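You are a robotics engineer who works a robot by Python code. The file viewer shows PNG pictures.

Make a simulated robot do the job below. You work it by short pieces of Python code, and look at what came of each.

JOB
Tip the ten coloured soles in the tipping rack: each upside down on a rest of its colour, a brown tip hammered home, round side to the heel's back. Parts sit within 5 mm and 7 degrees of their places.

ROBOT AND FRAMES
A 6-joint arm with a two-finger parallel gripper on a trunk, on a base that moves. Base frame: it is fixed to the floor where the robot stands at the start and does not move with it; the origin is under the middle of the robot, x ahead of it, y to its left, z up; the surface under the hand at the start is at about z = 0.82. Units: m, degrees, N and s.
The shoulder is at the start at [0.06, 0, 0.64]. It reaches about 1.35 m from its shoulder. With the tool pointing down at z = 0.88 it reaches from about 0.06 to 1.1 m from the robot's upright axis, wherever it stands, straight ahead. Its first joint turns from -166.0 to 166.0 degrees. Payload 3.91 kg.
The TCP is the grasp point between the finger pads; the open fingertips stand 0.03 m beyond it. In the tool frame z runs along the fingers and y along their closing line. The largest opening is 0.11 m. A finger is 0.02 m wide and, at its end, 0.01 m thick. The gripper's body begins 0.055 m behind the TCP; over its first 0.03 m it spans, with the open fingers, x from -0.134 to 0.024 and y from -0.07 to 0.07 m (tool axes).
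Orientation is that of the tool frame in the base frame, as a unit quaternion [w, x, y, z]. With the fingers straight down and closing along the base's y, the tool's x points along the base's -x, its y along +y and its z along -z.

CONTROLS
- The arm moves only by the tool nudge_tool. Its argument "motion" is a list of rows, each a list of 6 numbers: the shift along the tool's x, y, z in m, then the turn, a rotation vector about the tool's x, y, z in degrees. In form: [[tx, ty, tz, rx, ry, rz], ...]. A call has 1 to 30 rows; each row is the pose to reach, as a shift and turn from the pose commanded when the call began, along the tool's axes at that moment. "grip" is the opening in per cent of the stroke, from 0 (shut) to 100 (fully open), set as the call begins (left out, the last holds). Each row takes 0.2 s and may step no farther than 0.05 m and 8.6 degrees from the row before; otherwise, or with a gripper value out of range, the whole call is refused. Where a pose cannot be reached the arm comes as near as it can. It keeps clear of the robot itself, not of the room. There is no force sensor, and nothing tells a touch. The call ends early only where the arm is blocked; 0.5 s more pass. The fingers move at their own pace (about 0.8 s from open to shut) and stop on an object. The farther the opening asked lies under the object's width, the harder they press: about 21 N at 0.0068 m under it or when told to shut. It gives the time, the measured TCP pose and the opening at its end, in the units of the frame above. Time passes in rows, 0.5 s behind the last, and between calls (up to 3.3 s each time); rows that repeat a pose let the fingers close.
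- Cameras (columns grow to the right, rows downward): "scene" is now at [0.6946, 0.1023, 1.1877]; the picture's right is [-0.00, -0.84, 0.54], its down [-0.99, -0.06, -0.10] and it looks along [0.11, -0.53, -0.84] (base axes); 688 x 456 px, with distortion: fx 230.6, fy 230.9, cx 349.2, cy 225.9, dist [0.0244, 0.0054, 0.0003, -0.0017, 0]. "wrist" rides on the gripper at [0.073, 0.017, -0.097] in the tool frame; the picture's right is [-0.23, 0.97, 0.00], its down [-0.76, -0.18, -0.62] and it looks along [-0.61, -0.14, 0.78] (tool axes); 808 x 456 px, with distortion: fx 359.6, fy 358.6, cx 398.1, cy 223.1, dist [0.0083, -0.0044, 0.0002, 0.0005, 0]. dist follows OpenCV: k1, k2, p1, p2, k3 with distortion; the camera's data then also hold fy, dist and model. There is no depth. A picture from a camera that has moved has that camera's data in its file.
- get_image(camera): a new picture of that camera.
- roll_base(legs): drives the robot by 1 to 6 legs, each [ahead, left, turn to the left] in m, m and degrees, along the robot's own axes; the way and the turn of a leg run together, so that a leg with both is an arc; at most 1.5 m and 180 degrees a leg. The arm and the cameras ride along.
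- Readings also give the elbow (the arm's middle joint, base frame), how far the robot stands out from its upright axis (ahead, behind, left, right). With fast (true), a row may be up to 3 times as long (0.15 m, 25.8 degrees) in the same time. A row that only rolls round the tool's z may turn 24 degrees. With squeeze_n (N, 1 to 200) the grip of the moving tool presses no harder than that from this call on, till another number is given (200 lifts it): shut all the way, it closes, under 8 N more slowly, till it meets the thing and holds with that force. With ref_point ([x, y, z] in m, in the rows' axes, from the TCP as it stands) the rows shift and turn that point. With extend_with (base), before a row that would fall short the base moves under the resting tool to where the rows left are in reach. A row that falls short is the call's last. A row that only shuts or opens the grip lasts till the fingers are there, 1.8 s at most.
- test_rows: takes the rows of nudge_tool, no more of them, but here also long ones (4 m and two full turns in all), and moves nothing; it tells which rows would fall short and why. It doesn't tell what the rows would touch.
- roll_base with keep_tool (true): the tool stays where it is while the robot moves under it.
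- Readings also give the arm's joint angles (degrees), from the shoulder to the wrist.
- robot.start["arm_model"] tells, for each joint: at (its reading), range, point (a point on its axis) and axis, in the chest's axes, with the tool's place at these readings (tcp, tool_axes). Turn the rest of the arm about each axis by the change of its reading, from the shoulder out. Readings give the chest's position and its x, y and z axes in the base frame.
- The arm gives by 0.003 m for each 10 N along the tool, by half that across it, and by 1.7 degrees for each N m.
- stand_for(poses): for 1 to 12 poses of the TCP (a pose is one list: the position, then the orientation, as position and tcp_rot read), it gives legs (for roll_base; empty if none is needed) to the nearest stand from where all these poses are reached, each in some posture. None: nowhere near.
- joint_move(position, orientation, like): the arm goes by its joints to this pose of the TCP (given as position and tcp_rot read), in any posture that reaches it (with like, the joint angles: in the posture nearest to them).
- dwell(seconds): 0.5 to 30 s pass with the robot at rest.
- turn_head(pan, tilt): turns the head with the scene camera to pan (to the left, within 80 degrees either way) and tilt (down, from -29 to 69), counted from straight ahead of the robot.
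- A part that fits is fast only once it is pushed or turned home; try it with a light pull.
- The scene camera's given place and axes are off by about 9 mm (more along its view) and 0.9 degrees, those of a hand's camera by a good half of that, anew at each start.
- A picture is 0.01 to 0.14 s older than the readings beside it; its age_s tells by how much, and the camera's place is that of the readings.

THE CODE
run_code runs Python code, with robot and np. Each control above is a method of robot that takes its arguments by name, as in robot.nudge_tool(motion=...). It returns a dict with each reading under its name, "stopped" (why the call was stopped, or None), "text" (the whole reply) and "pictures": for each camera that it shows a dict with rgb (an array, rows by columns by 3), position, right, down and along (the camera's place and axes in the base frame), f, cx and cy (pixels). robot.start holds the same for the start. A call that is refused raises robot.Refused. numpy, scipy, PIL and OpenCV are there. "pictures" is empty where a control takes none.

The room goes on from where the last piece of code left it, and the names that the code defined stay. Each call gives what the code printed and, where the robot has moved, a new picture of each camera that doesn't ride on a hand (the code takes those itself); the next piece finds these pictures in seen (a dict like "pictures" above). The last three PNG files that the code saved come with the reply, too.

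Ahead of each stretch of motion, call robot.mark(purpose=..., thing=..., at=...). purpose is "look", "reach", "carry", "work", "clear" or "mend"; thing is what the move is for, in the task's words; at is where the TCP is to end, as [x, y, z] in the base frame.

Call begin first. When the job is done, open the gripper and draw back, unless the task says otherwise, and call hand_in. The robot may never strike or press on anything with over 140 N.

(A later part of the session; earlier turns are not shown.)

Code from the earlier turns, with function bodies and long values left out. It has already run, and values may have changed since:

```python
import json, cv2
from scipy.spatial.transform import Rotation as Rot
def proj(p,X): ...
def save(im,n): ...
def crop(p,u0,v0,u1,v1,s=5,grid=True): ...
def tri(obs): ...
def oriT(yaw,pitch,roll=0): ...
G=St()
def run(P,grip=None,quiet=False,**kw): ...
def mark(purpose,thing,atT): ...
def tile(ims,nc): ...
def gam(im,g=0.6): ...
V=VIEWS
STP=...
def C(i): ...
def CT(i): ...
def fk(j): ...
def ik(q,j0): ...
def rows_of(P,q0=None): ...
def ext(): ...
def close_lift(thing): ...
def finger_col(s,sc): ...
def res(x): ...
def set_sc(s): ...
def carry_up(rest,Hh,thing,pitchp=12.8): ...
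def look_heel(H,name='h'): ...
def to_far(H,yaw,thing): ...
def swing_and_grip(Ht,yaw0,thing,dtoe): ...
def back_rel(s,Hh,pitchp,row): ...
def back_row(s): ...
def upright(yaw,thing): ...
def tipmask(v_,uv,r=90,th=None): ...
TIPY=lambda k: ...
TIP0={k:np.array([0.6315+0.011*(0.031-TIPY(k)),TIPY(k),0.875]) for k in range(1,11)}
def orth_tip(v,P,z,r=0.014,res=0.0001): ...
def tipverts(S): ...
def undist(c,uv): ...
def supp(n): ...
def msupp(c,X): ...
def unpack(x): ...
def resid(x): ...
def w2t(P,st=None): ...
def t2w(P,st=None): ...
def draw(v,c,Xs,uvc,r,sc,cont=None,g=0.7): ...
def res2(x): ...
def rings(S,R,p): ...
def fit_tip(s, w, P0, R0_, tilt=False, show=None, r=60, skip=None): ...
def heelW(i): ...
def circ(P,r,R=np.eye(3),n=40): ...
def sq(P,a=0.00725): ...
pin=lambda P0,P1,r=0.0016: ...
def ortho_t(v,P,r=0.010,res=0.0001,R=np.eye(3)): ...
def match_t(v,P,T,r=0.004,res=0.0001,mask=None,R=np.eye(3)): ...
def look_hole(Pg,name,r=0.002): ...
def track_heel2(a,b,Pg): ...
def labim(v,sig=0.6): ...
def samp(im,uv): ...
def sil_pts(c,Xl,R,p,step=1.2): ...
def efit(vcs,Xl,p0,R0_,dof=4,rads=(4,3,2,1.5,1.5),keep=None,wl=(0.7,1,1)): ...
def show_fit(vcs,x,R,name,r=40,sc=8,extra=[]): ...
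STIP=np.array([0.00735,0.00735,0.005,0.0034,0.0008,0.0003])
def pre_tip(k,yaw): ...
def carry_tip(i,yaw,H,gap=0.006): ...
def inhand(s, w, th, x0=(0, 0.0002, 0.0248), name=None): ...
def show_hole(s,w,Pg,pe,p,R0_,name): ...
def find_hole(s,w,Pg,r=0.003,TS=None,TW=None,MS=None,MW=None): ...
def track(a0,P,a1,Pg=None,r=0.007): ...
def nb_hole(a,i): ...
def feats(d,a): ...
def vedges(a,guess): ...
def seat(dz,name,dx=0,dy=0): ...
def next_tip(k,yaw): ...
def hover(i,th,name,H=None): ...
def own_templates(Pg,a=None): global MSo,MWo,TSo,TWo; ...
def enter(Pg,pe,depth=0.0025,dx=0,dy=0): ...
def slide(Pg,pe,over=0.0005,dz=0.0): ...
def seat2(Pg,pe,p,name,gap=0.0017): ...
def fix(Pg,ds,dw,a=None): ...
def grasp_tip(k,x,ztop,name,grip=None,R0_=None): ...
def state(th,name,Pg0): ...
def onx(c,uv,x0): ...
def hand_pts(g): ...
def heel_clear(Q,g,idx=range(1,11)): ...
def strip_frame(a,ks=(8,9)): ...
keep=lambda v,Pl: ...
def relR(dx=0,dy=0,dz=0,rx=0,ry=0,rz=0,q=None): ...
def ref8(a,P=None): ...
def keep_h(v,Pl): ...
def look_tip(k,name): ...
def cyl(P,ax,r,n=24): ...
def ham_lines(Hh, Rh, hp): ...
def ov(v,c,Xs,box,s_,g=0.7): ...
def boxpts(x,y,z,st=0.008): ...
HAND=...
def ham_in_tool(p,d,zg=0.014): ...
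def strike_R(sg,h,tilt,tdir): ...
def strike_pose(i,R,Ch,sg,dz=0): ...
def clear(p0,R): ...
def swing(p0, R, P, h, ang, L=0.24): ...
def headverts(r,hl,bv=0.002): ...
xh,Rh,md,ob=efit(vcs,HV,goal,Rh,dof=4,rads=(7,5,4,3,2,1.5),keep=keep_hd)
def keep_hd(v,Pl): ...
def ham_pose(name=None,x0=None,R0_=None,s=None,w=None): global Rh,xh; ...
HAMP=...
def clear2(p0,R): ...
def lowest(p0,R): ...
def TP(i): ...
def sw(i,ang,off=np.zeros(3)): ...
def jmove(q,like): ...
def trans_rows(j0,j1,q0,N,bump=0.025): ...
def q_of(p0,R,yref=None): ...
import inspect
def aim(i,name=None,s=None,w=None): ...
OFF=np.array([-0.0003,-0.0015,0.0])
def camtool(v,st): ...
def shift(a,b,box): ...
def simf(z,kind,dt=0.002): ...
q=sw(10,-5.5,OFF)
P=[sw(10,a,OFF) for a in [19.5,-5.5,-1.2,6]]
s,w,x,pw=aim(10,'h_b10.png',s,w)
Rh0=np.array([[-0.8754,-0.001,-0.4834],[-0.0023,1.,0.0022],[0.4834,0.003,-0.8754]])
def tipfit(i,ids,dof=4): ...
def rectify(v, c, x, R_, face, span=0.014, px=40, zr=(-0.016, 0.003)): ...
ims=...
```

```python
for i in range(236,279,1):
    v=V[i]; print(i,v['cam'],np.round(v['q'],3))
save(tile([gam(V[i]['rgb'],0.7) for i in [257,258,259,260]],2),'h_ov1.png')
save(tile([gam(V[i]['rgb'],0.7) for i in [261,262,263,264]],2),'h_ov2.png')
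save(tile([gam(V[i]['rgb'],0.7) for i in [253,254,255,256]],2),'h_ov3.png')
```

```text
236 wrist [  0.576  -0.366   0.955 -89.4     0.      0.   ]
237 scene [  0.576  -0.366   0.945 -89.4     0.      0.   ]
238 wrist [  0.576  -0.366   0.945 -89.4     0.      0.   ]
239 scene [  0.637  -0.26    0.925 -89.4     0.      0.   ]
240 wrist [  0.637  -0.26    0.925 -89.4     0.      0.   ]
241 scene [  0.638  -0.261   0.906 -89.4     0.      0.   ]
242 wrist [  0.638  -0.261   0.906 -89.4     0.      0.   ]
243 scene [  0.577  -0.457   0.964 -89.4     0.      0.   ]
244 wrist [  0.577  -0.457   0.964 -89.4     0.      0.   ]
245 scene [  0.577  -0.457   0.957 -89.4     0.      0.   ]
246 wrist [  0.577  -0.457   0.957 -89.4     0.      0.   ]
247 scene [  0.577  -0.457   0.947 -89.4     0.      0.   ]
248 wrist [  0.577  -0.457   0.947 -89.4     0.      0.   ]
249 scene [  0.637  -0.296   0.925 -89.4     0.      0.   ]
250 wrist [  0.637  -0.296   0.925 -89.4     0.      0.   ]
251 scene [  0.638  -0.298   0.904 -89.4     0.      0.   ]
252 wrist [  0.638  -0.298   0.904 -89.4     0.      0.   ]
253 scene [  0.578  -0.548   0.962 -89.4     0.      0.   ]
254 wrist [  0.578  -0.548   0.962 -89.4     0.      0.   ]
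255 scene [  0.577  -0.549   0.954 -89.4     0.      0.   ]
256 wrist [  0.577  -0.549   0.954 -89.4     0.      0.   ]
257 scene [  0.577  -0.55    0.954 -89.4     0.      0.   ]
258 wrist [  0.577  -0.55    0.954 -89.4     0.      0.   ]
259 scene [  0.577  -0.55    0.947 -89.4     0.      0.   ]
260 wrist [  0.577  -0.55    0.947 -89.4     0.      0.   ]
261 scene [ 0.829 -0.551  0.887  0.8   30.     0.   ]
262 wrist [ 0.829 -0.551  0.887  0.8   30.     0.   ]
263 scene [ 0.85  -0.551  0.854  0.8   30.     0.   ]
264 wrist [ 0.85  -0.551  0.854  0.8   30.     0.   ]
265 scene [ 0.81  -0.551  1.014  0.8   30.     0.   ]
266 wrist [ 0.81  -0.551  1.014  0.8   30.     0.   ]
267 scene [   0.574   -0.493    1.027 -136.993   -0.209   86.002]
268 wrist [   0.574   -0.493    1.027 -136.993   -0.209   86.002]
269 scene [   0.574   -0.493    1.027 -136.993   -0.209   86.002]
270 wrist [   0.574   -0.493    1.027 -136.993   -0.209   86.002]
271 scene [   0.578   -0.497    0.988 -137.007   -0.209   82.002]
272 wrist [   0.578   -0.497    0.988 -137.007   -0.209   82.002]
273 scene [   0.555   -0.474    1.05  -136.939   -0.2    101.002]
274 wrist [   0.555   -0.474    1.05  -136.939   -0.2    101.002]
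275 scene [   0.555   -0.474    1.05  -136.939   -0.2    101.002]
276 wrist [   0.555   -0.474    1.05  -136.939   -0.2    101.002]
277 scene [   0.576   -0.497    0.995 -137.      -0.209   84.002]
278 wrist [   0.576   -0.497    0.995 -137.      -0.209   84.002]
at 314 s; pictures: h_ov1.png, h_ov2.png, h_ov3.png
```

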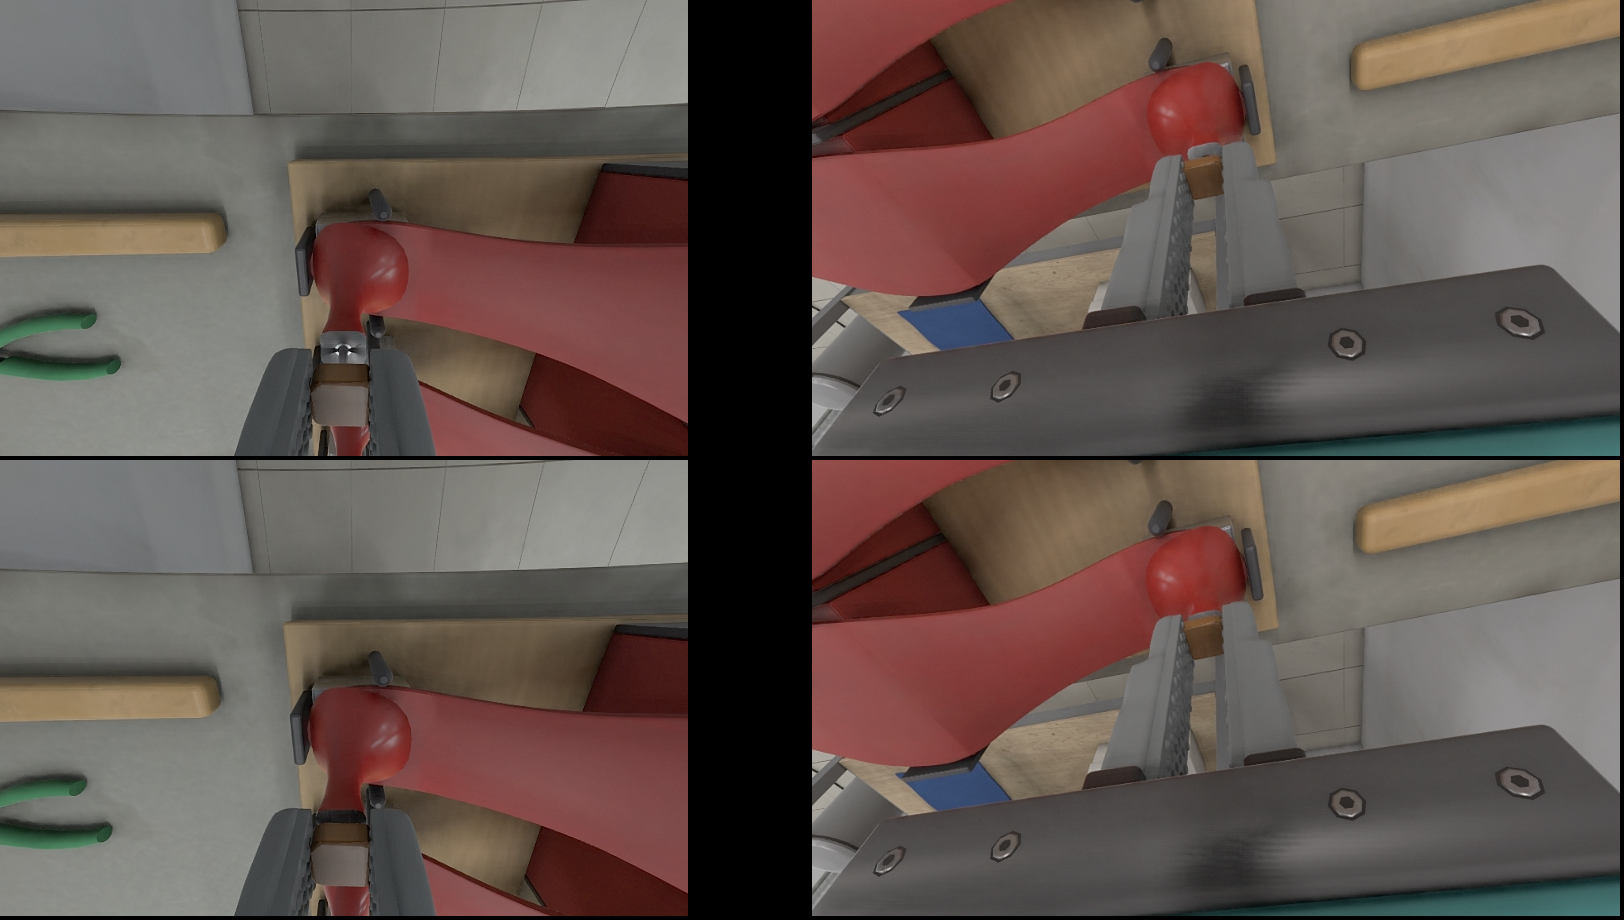

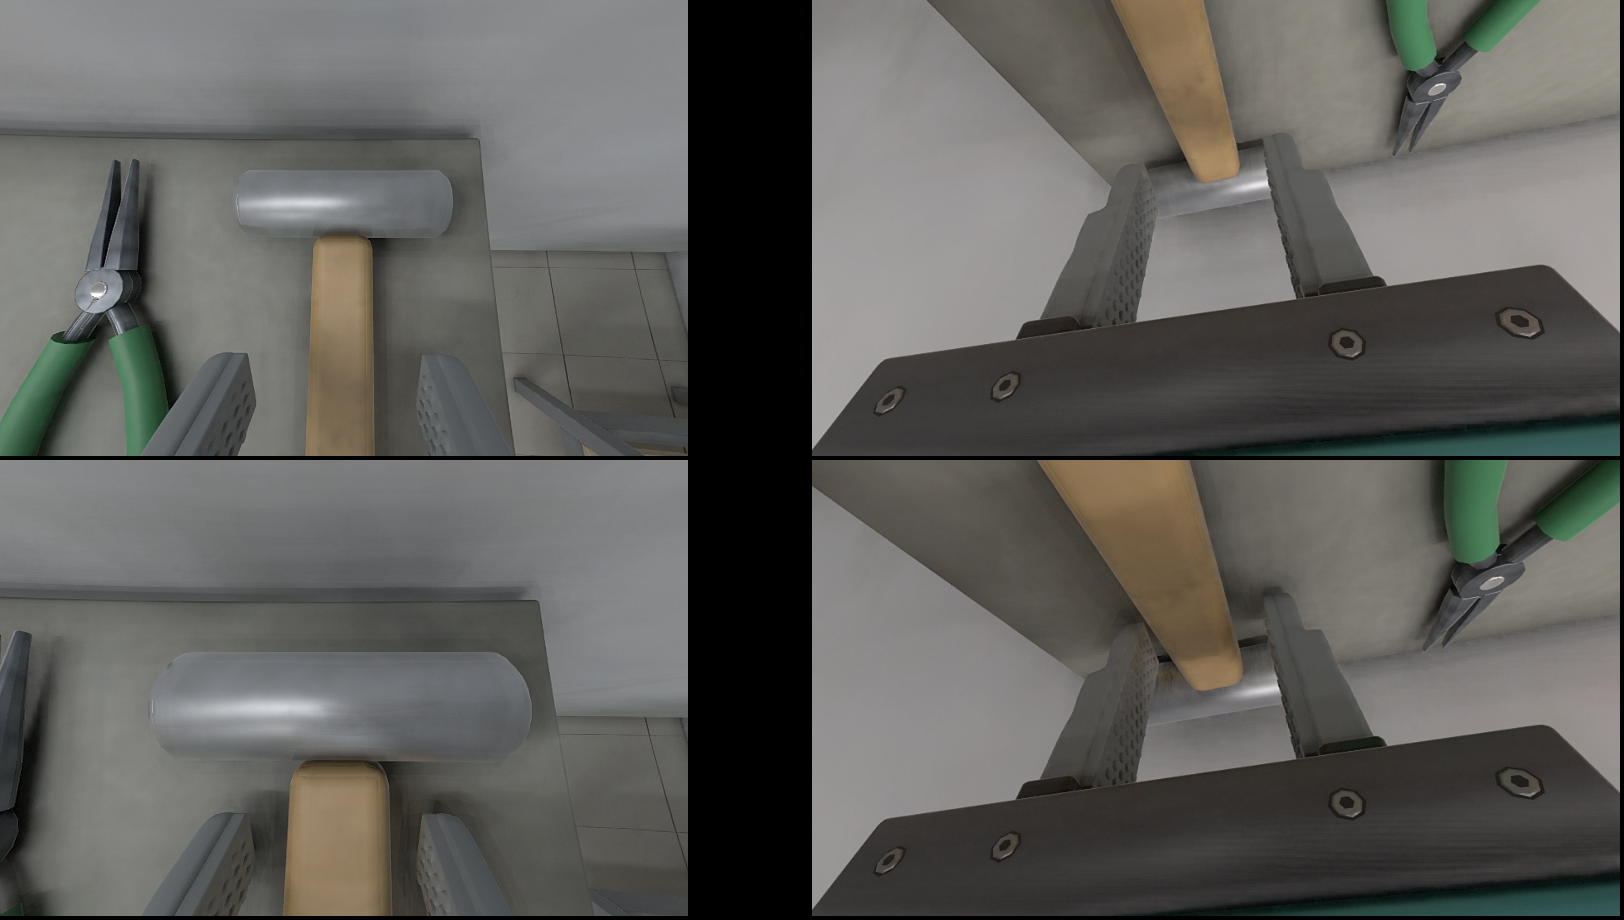

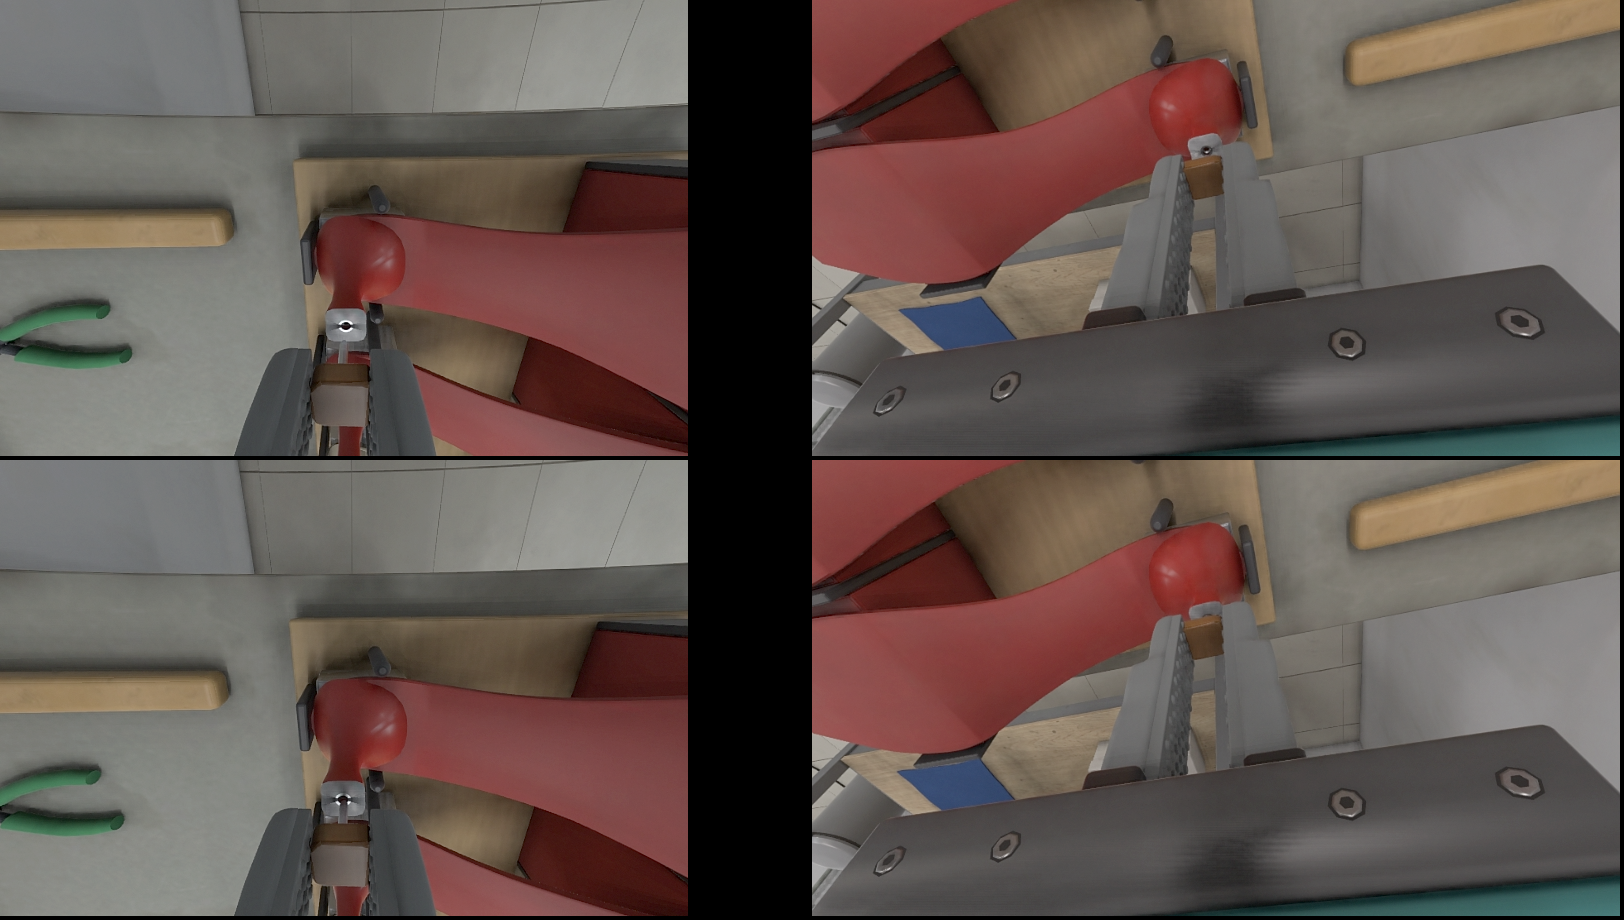

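```python
save(tile([gam(V[i]['rgb'],0.7) for i in [249,250,243,244]],2),'h_ov4.png')
save(tile([gam(V[i]['rgb'],0.7) for i in [265,266,0,1]],2),'h_ov5.png')
print({k:(v.min(0).round(3),v.max(0).round(3)) for k,v in HAND.items()})
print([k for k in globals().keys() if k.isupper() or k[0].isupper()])
```

```text
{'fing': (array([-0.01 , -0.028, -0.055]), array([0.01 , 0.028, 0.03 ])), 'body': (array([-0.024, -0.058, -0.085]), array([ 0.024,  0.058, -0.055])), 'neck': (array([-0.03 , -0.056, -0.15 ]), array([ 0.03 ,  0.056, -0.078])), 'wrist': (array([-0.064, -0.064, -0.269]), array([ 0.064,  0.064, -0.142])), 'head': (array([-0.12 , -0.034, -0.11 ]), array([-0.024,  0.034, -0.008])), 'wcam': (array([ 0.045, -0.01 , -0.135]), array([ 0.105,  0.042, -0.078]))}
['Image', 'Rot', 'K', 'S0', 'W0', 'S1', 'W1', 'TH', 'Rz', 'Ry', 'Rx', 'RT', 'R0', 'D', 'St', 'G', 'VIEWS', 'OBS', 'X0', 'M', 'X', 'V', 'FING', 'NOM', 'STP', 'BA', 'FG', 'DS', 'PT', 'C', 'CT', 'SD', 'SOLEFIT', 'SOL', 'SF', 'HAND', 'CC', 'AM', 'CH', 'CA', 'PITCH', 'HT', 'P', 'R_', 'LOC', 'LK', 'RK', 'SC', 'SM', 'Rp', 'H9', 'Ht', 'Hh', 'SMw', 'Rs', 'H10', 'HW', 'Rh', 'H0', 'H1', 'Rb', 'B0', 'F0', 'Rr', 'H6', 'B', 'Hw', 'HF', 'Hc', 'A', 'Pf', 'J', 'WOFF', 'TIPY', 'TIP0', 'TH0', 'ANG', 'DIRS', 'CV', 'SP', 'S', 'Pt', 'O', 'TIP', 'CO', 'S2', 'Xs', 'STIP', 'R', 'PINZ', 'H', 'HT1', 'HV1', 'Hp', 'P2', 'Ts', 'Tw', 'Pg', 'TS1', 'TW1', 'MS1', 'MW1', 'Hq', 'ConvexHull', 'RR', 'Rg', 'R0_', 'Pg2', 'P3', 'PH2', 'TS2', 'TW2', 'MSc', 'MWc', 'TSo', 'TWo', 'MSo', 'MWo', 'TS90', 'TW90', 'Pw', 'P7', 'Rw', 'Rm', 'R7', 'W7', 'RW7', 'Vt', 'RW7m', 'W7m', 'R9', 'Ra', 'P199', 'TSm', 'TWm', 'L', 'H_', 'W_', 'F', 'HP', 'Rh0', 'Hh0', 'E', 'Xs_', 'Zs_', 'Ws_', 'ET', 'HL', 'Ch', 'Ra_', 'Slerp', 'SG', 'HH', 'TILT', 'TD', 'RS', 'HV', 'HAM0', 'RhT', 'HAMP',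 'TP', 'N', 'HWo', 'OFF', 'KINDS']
at 314 s; pictures: h_ov4.png, h_ov5.png
```

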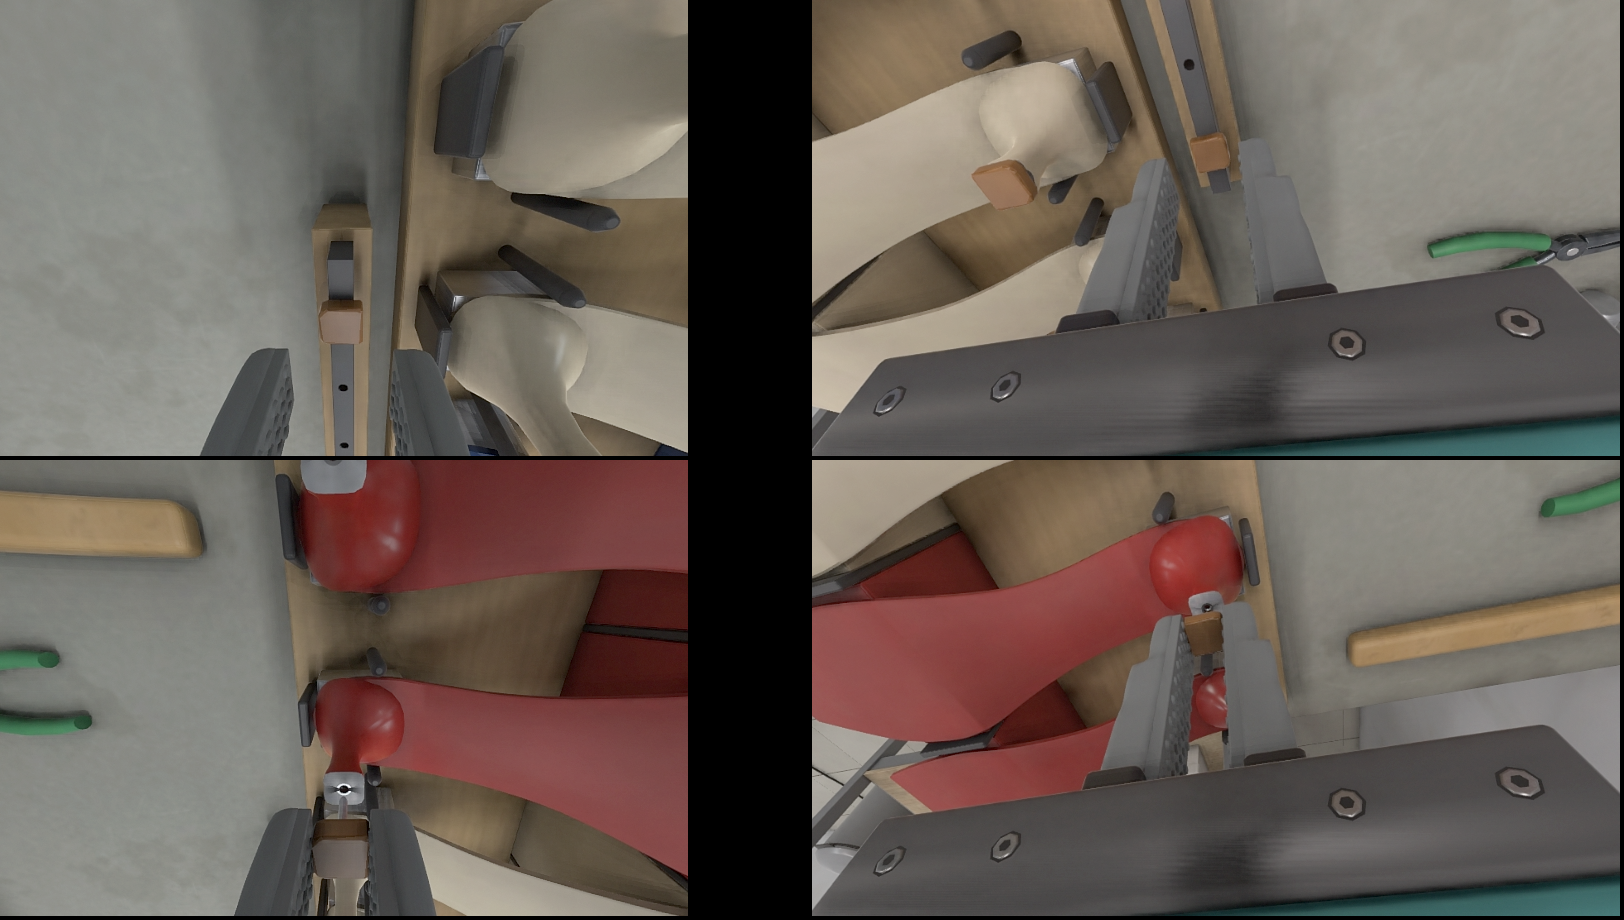

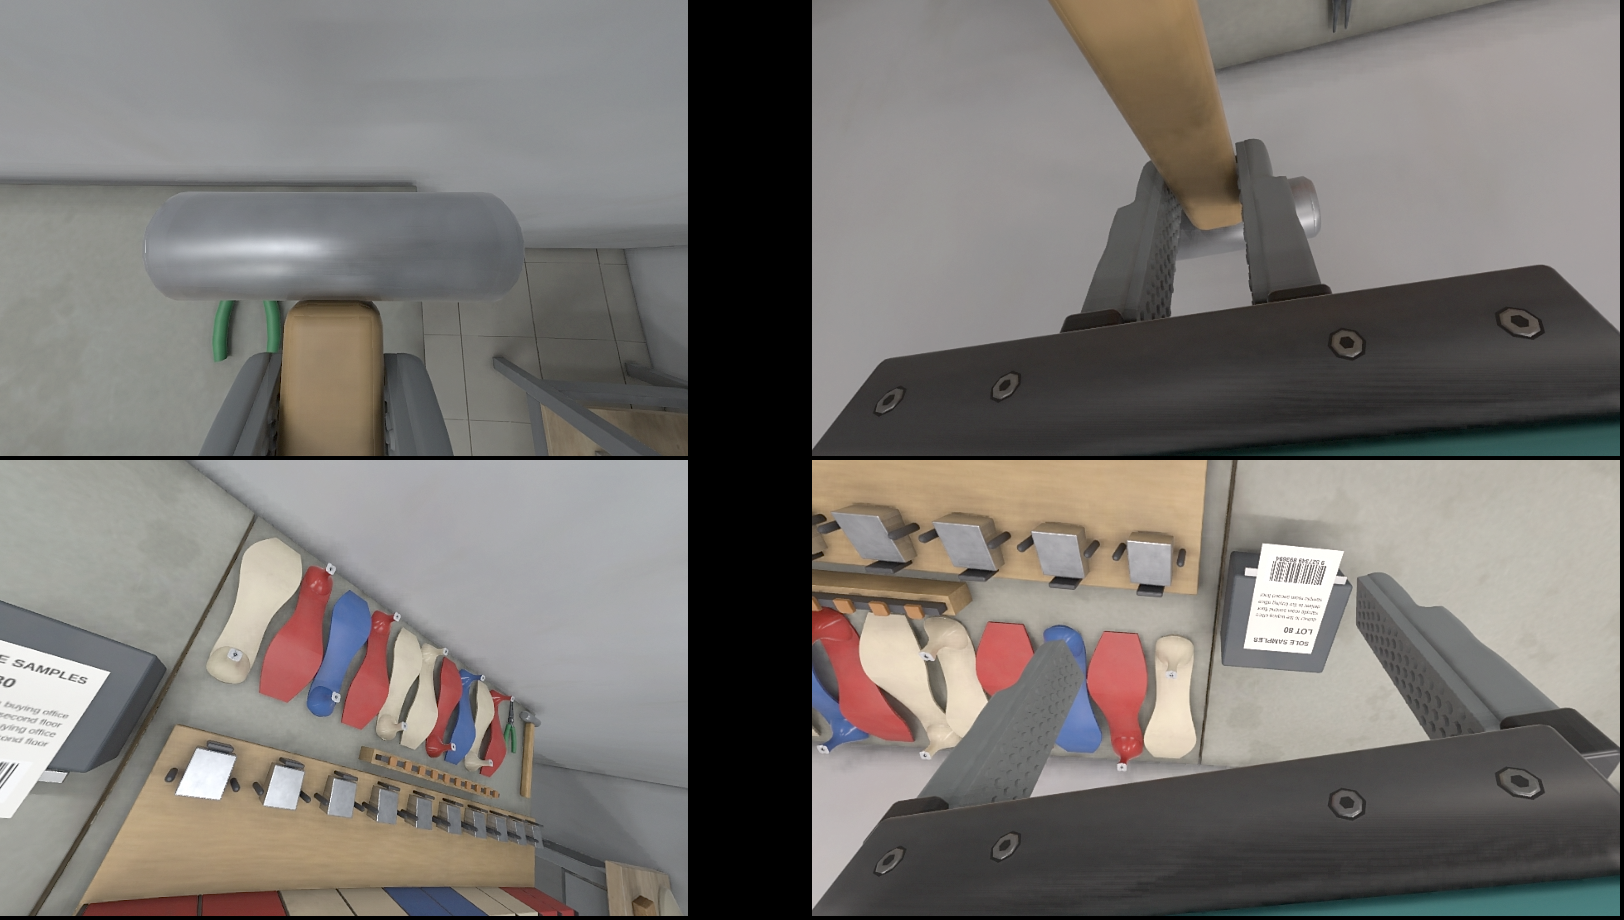

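```python
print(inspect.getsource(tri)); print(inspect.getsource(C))
save(tile([gam(crop(V[249],280,20,560,456,2.2),0.6),gam(crop(V[251],280,20,560,456,2.2),0.6)],2),'h_rg1.png')
save(tile([gam(crop(V[250],200,0,480,260,3.2),0.6),gam(crop(V[252],200,0,480,260,3.2),0.6)],2),'h_rg2.png')
save(tile([gam(crop(V[239],280,20,560,456,2.2),0.6),gam(crop(V[241],280,20,560,456,2.2),0.6)],2),'h_rg3.png')
print(TIPY,TIP0)
```

```text
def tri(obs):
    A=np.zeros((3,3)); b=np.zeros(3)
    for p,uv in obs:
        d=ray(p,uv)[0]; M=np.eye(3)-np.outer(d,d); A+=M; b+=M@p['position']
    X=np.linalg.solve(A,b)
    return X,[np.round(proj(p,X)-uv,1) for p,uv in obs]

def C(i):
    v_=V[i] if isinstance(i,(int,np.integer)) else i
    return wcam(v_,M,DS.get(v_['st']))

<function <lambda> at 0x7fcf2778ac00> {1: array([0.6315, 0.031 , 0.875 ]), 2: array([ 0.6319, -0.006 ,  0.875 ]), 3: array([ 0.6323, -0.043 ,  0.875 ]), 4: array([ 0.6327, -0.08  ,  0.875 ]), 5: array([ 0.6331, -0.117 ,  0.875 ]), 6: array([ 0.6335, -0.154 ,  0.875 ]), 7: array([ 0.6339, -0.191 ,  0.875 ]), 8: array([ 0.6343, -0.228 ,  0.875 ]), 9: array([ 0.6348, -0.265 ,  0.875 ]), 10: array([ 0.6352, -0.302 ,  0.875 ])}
at 314 s; pictures: h_rg1.png, h_rg2.png, h_rg3.png
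```

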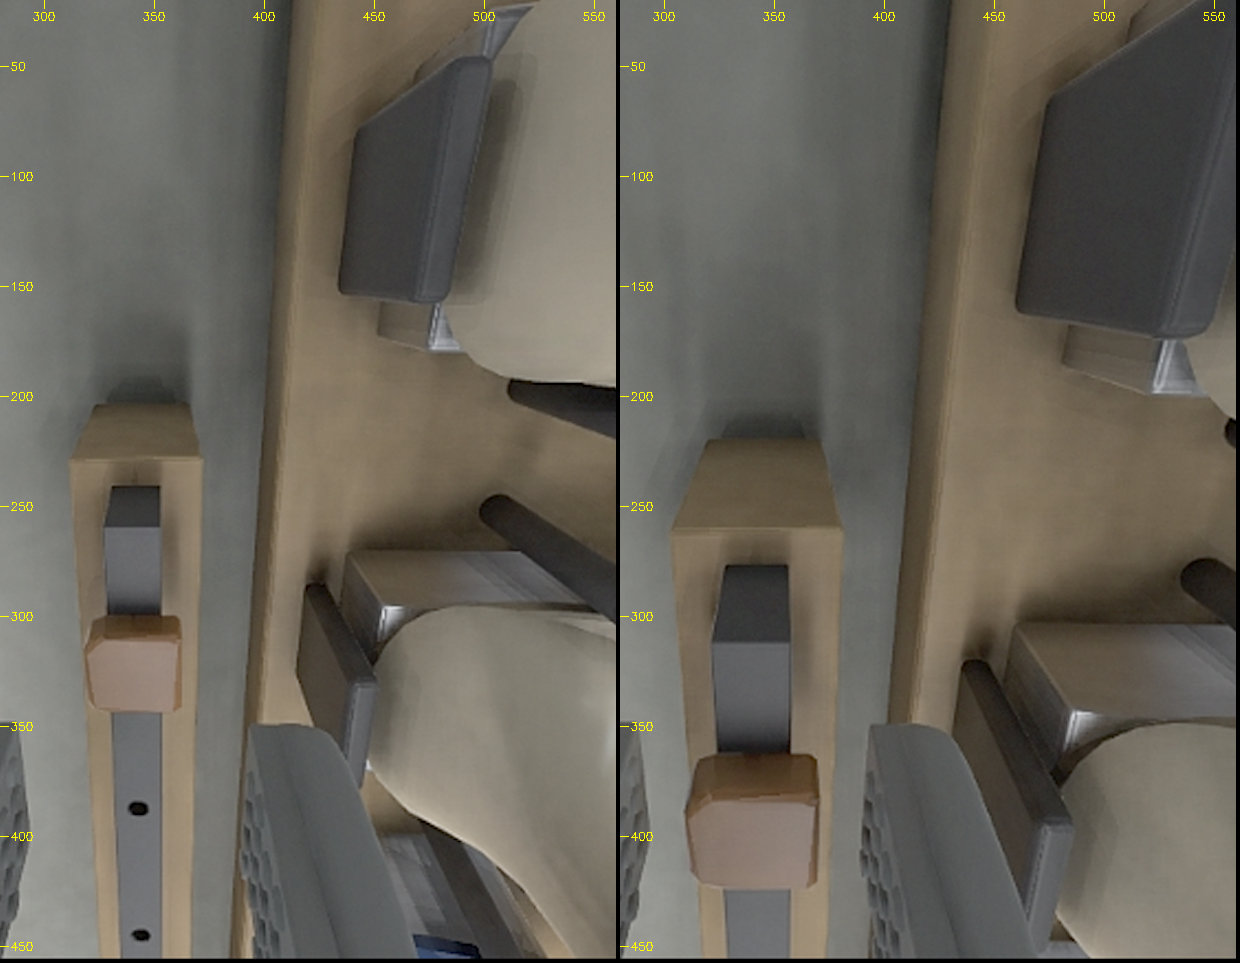

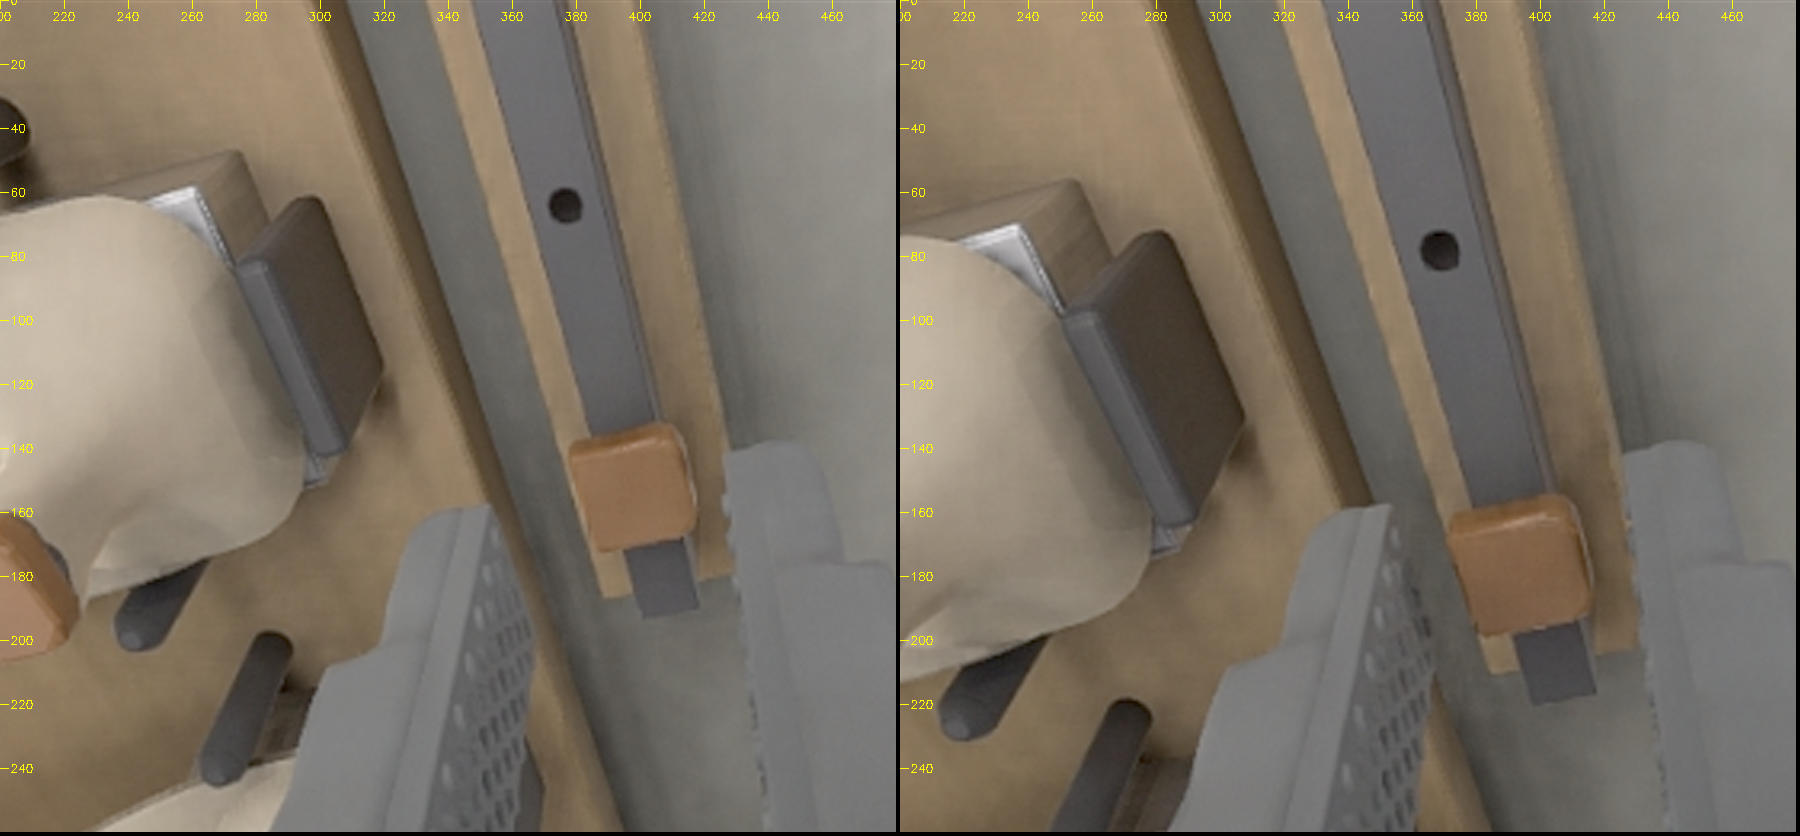

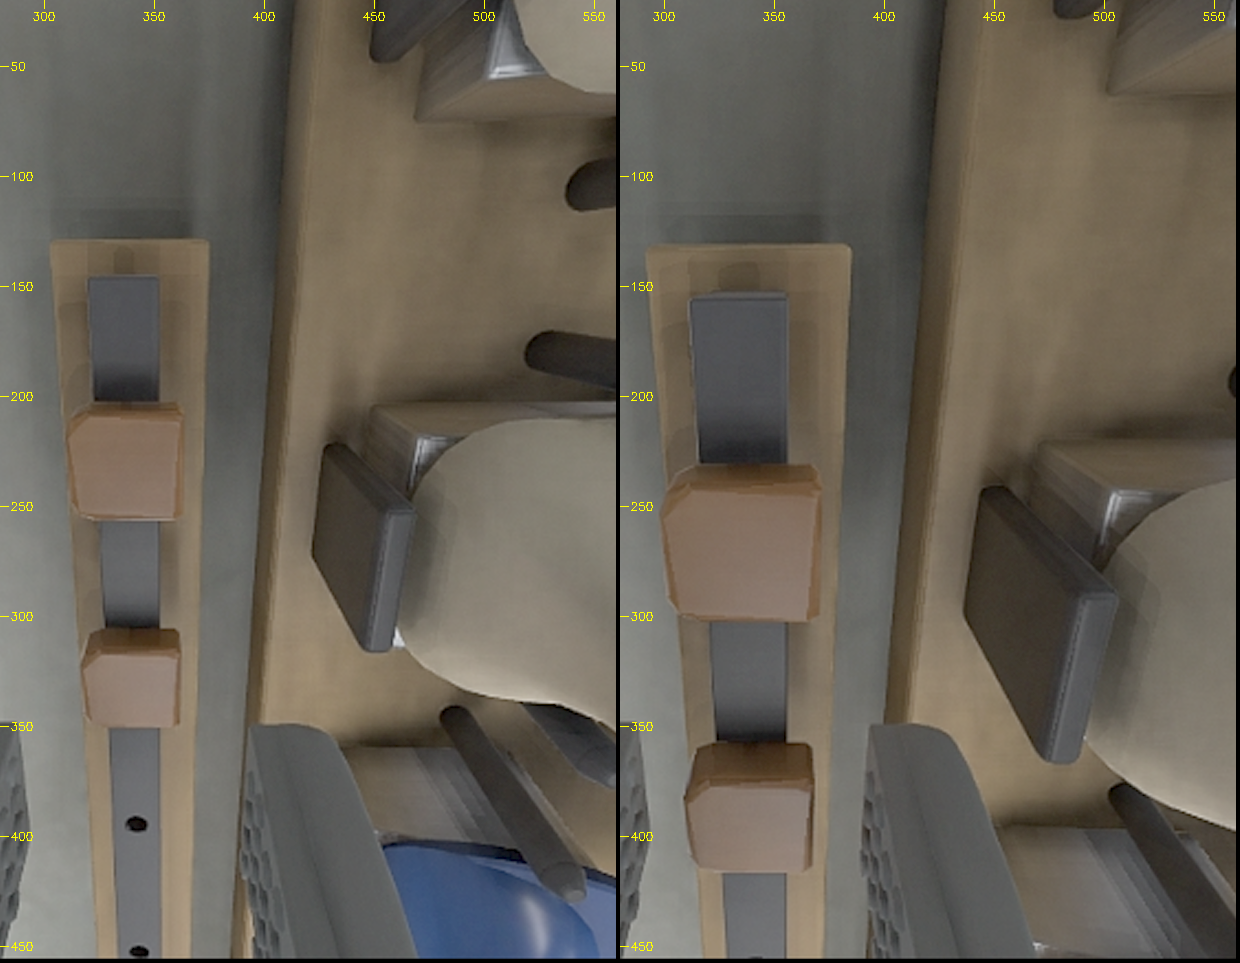

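```python
def T_(name,*o):
    X_,e=tri([(C(i),np.array(uv,float)) for i,uv in o]); print(name,np.round(X_,4),np.abs(e).max()); return X_
T_('bar top end +X',(249,(327.5,259.3)),(251,(321.8,311.5)),(239,(320.2,145.5)),(241,(311.8,156)),(250,(418,190)),(252,(417.5,216.5)))
T_('bar top end -X',(249,(353,259.3)),(251,(357,311.5)),(239,(352.3,145.5)),(241,(356,156)),(250,(401,193)),(252,(397.5,220)))
T_('bar bot end -X',(249,(352.7,241)),(251,(356,277)),(239,(352,145)),(241,(354,152.5)))
T_('base top end -X',(249,(372,228.5)),(251,(381,260.5)),(239,(375,129)),(241,(385,131)),(250,(388.5,187)),(252,(384.5,210.5)))
T_('base top end +X',(249,(311.5,229)),(251,(303.5,260.5)),(239,(303,129.5)),(241,(291.8,132)))
T_('base bot end -X',(249,(366,203.5)),(251,(370,220)))
T_('hole9',(249,(342.7,387.3)),(250,(376.8,64.2)),(252,(368.7,78.3)))
T_('hole8',(249,(344,445)),(239,(341.8,394.5)))
T_('plate7 top -Y',(249,(447,330)),(251,(479,394)),(239,(461,252)),(241,(497,290)),(250,(303,142)),(252,(286,164)))
T_('plate7 top +Y',(239,(451,315)),(241,(481,365)),(250,(279,81)),(252,(257,97)))
T_('plate8 top +Y',(249,(475,156)),(251,(539,172)))
T_('post7 -Y top',(250,(244,196)),(252,(221,224)))
```

```text
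bar top end +X [ 0.6425 -0.3192  0.8759] 4.0
bar top end -X [ 0.634  -0.3192  0.8758] 4.0
bar bot end -X [ 0.6341 -0.3197  0.8623] 1.9
base top end -X [ 0.6265 -0.3243  0.8599] 3.2
base top end +X [ 0.6498 -0.3244  0.8611] 1.5
base bot end -X [ 0.6282 -0.3285  0.8362] 0.1
hole9 [ 0.6379 -0.2604  0.8754] 1.9
hole8 [ 0.6376 -0.2167  0.8715] 0.9
plate7 top -Y [ 0.5968 -0.2859  0.8713] 3.8
plate7 top +Y [ 0.5964 -0.2593  0.8702] 3.0
plate8 top +Y [ 0.6038 -0.3525  0.8815] 0.6
post7 -Y top [ 0.5709 -0.2956  0.8909] 0.7
at 314 s; pictures: none, as the robot has not moved
```

```python
print({k:(v.min(0).round(3),v.max(0).round(3)) for k,v in HAMP.items()})
XR=lambda Y:0.6379-0.0108*(Y+0.26)
Ch1=np.array([-0.035,0.0001,0.048])
Rl=oriT(-89.4,30,0); Hset=np.array([XR(-0.226),-0.226,0.8905]); qset=np.r_[Hset-Rl@Ch1,-89.4,30,0]; print(qset)
jn=np.array(G.last['joint angles']); print(jn)
```

```text
{'hhead': (array([-0.049, -0.043,  0.028]), array([-0.021,  0.043,  0.056])), 'handle': (array([-0.027, -0.012, -0.09 ]), array([0.176, 0.012, 0.042]))}
[  0.6369  -0.1717   0.9146 -89.4     30.       0.    ]
[ 63.5  -2.6   0.  120.5   7.1 -21.8  84.1]
at 314 s; pictures: none, as the robot has not moved
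```

```python
HAMP0={k:v.copy() for k,v in HAMP.items()}
def set_hamp(c):
    for k in HAMP0: HAMP[k]=HAMP0[k]+(np.array(c)-np.array([-0.0349,-0.0002,0.042]))
set_hamp(Ch1)
qhov=qset+[0,0,0.025,0,0,0]
j1,e=ik(qhov,[30,5,0,100,25,80,70]); print(np.round(j1,1),e)
for bump in [0.0,0.03]:
    P=trans_rows(jn,j1,G.q,18,bump)
    for q in P: 
        R_=oriT(*q[3:]); c=clear2(q[:3],R_); print(np.round(q,3),min(c,key=c.get),round(min(c.values())*1e3),round(lowest(q[:3],R_),3),'maxX',round(max((v@R_.T+q[:3])[:,0].max() for v in list(HAND.values())+list(HAMP.values())),3))
    print()
print({k:round(v*1e3) for k,v in clear2(qset[:3],Rl).items()})
```

```text
[ 27.7   0.2  -0.  106.7 -31.5  70.7  90.7] 4.846402890750106e-08
[   0.583   -0.491    0.991 -135.952    0.231   82.65 ] hhead 22 0.941 maxX 0.663
[   0.6     -0.473    0.983 -133.05     1.467   78.812] hhead 15 0.929 maxX 0.674
[   0.621   -0.45     0.971 -129.367    3.081   73.729] body 15 0.915 maxX 0.685
[   0.638   -0.426    0.96  -125.81     4.701   68.586] body 6 0.901 maxX 0.694
[   0.652   -0.401    0.95  -122.379    6.334   63.393] body 3 0.888 maxX 0.701
[   0.662   -0.377    0.94  -119.071    7.989   58.158] body 3 0.876 maxX 0.714
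[   0.669   -0.353    0.932 -115.884    9.675   52.891] body 15 0.866 maxX 0.724
[   0.674   -0.331    0.924 -112.814   11.4     47.601] body 15 0.859 maxX 0.731
[   0.676   -0.309    0.919 -109.856   13.174   42.297] body 16 0.853 maxX 0.734
[   0.676   -0.288    0.914 -107.005   15.005   36.988] hhead 5 0.85 maxX 0.734
[   0.674   -0.269    0.912 -104.255   16.9     31.681] hhead 1 0.849 maxX 0.732
[   0.671   -0.25     0.911 -101.599   18.865   26.382] hhead 1 0.851 maxX 0.727
[  0.666  -0.233   0.913 -99.031  20.908  21.098] hhead 1 0.855 maxX 0.72
[  0.659  -0.217   0.916 -96.543  23.031  15.833] hhead 2 0.863 maxX 0.712
[  0.653  -0.201   0.922 -94.128  25.239  10.591] hhead 2 0.873 maxX 0.703
[  0.645  -0.187   0.93  -91.776  27.532   5.375] hhead 11 0.885 maxX 0.699
[  0.639  -0.176   0.937 -90.017  29.345   1.405] hhead 21 0.897 maxX 0.698
[  0.637  -0.172   0.94  -89.4    30.     -0.   ] hhead 25 0.901 maxX 0.7

[   0.583   -0.491    0.993 -135.952    0.231   82.65 ] hhead 23 0.942 maxX 0.663
[   0.6     -0.473    0.989 -133.05     1.467   78.812] hhead 20 0.935 maxX 0.674
[   0.621   -0.45     0.983 -129.367    3.081   73.729] body 26 0.926 maxX 0.685
[   0.638   -0.426    0.977 -125.81     4.701   68.586] body 22 0.917 maxX 0.694
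[   0.652   -0.401    0.971 -122.379    6.334   63.393] body 24 0.909 maxX 0.701
[   0.662   -0.377    0.965 -119.071    7.989   58.158] body 27 0.901 maxX 0.714
[   0.669   -0.353    0.959 -115.884    9.675   52.891] body 34 0.894 maxX 0.724
[   0.674   -0.331    0.954 -112.814   11.4     47.601] body 36 0.888 maxX 0.731
[   0.676   -0.309    0.949 -109.856   13.174   42.297] hhead 27 0.883 maxX 0.734
[   0.676   -0.288    0.944 -107.005   15.005   36.988] hhead 19 0.879 maxX 0.734
[   0.674   -0.269    0.94  -104.255   16.9     31.681] hhead 11 0.877 maxX 0.732
[   0.671   -0.25     0.936 -101.599   18.865   26.382] hhead 4 0.876 maxX 0.727
[  0.666  -0.233   0.934 -99.031  20.908  21.098] hhead 3 0.877 maxX 0.72
[  0.659  -0.217   0.933 -96.543  23.031  15.833] hhead 4 0.879 maxX 0.712
[  0.653  -0.201   0.933 -94.128  25.239  10.591] hhead 10 0.884 maxX 0.703
[  0.645  -0.187   0.936 -91.776  27.532   5.375] hhead 17 0.891 maxX 0.699
[  0.639  -0.176   0.938 -90.017  29.345   1.405] hhead 23 0.898 maxX 0.698
[  0.637  -0.172   0.94  -89.4    30.     -0.   ] hhead 25 0.901 maxX 0.7

{'fing': 8, 'body': 41, 'neck': 48, 'wrist': 117, 'head': 38, 'wcam': 54, 'hhead': 1, 'handle': 6}
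at 314 s; pictures: none, as the robot has not moved
```

```python
def trans2(j0,j1,q0,N,dj,sm=0.12,q1=None):
    p0_,R0f=fk(j0); dp=q0[:3]-p0_; dR=Rot.from_matrix(oriT(*q0[3:6])@R0f.T).as_rotvec()
    tt=np.arange(1,N+1)/N; ts=np.array([np.clip(np.linspace(t*(1+sm)-sm,t*(1+sm),21),0,1).mean() for t in tt]); P=[];Js=[]
    for t in ts:
        j=j0+(j1-j0)*t+np.array(dj)*np.sin(np.pi*t); p_,R_=fk(j); Js.append(j); P.append(q_of(p_+dp*(1-t),Rot.from_rotvec(dR*(1-t)).as_matrix()@R_))
    return np.array(P),np.array(Js)
def chk(P,Js=None,hm=True):
    prev=G.q
    for k,q in enumerate(P): 
        R_=oriT(*q[3:]); c=(clear2 if hm else clear)(q[:3],R_); st=(np.linalg.norm(q[:3]-prev[:3]),np.degrees(Rot.from_matrix(oriT(*prev[3:]).T@R_).magnitude())); prev=q
        print(np.round(q,3),min(c,key=c.get),round(min(c.values())*1e3),'step',round(st[0]*1e3),round(st[1],1),'' if Js is None else np.round(Js[k]))
P,Js=trans2(jn,j1,G.q,16,[0,-3,0,-8,8,4,0]); chk(P,Js)
print(robot.test_rows(motion=rows_of(P))['text'][:500])
```

```text
[   0.584   -0.49     0.999 -135.903   -0.163   82.756] hhead 29 step 12 1.7 [ 63.  -3.  -0. 120.   7. -20.  84.]
[   0.607   -0.47     1.011 -132.916    0.004   79.261] hhead 43 step 32 4.6 [ 61.  -3.  -0. 117.   6. -13.  85.]
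[   0.63    -0.445    1.024 -129.482    0.331   75.005] body 63 step 37 5.5 [ 58.  -4.  -0. 115.   5.  -6.  85.]
[   0.65    -0.417    1.035 -126.169    0.867   70.576] body 78 step 36 5.5 [ 56.  -4.  -0. 112.   4.   1.  86.]
[   0.665   -0.388    1.042 -122.975    1.68    65.907] body 92 step 34 5.7 [ 53.  -4.  -0. 110.   2.   8.  86.]
[   0.677   -0.359    1.046 -119.897    2.824   60.945] body 105 step 32 5.8 [ 51.  -4.  -0. 108.   0.  15.  86.]
[   0.684   -0.33     1.045 -116.92     4.341   55.653] hhead 111 step 30 6.1 [ 48.  -4.  -0. 107.  -2.  22.  87.]
[   0.688   -0.303    1.039 -114.016    6.258   50.006] hhead 106 step 28 6.4 [ 46.  -4.  -0. 106.  -4.  28.  87.]
[   0.688   -0.277    1.029 -111.134    8.586   44.   ] hhead 93 step 27 6.7 [ 43.  -4.  -0. 105.  -7.  35.  88.]
[   0.685   -0.254    1.016 -108.208   11.318   37.64 ] hhead 78 step 27 7.1 [ 41.  -4.  -0. 104. -10.  41.  88.]
[   0.679   -0.233    1.    -105.154   14.427   30.941] hhead 61 step 27 7.4 [ 38.  -3.  -0. 104. -14.  47.  89.]
[   0.671   -0.215    0.983 -101.885   17.866   23.922] hhead 46 step 26 7.7 [ 36.  -2.  -0. 105. -18.  53.  89.]
[  0.661  -0.2     0.967 -98.319  21.57   16.603] hhead 36 step 25 7.9 [ 33.  -2.  -0. 105. -22.  59.  90.]
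[  0.65   -0.186   0.952 -94.388  25.455   9.003] hhead 30 step 23 8.0 [ 31.  -1.  -0. 106. -26.  64.  90.]
[  0.64   -0.175   0.942 -90.771  28.795   2.41 ] hhead 26 step 17 6.8 [ 28.  -0.  -0. 107. -30.  69.  91.]
[  0.637  -0.172   0.94  -89.4    30.     -0.   ] hhead 25 step 6 2.4 [ 28.   0.  -0. 107. -32.  71.  91.]
every row is in reach
at 314 s; pictures: scene
```

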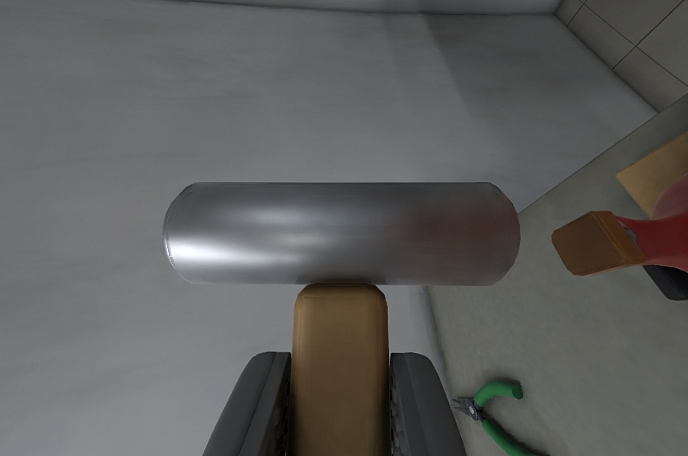

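```python
qhov=qset+[0,0,0.014,0,0,0]
j1,e=ik(qhov,j1)
P,Js=trans2(jn,j1,G.q,18,[0,-3,0,-8.5,8,4,0])
print(robot.test_rows(motion=rows_of(P))['text'][:200])
mark('mend','hammer',qset)
run(P)
s,w=ham_pose(None,Ch1,Rh0)
ridge=[np.array([[XR(Y)+d,Y,0.876] for Y in np.r_[np.linspace(-0.319,0.04,20),np.linspace(0.04,-0.319,20)]]) for d in (-0.00425,0.00425)]
rt=[w2t(r_) for r_ in ridge]
Xs=ham_lines(xh[:3],Rh,(0.0145,0.040,0.241,0.0122,0.009))
save(ov(s,CT(s),[r_[np.r_[0:12,28:40]] for r_ in rt]+Xs[:2],(0,0,688,456),2),'h_set1.png'); save(ov(w,CT(w),[r_[2:38] for r_ in rt]+Xs,(0,0,808,456),1.8),'h_set1w.png')
```

```text
every row is in reach
t 318.2 at [ 0.6361 -0.1709  0.9293] [-89.7  29.8   0.2] err mm [-0.8  0.8  0.7] deg [-0.3 -0.2  0.2] grip 0.0241 j [27.7, 0.0, 0.0, 107.8, -31.4, 69.8, 91.4] stop None
279 hammer head [-33.7  -0.6  50.2] 0.1 0.11 axis [0.001 1.    0.002]
at 318 s; pictures: scene, h_set1.png, h_set1w.png
```

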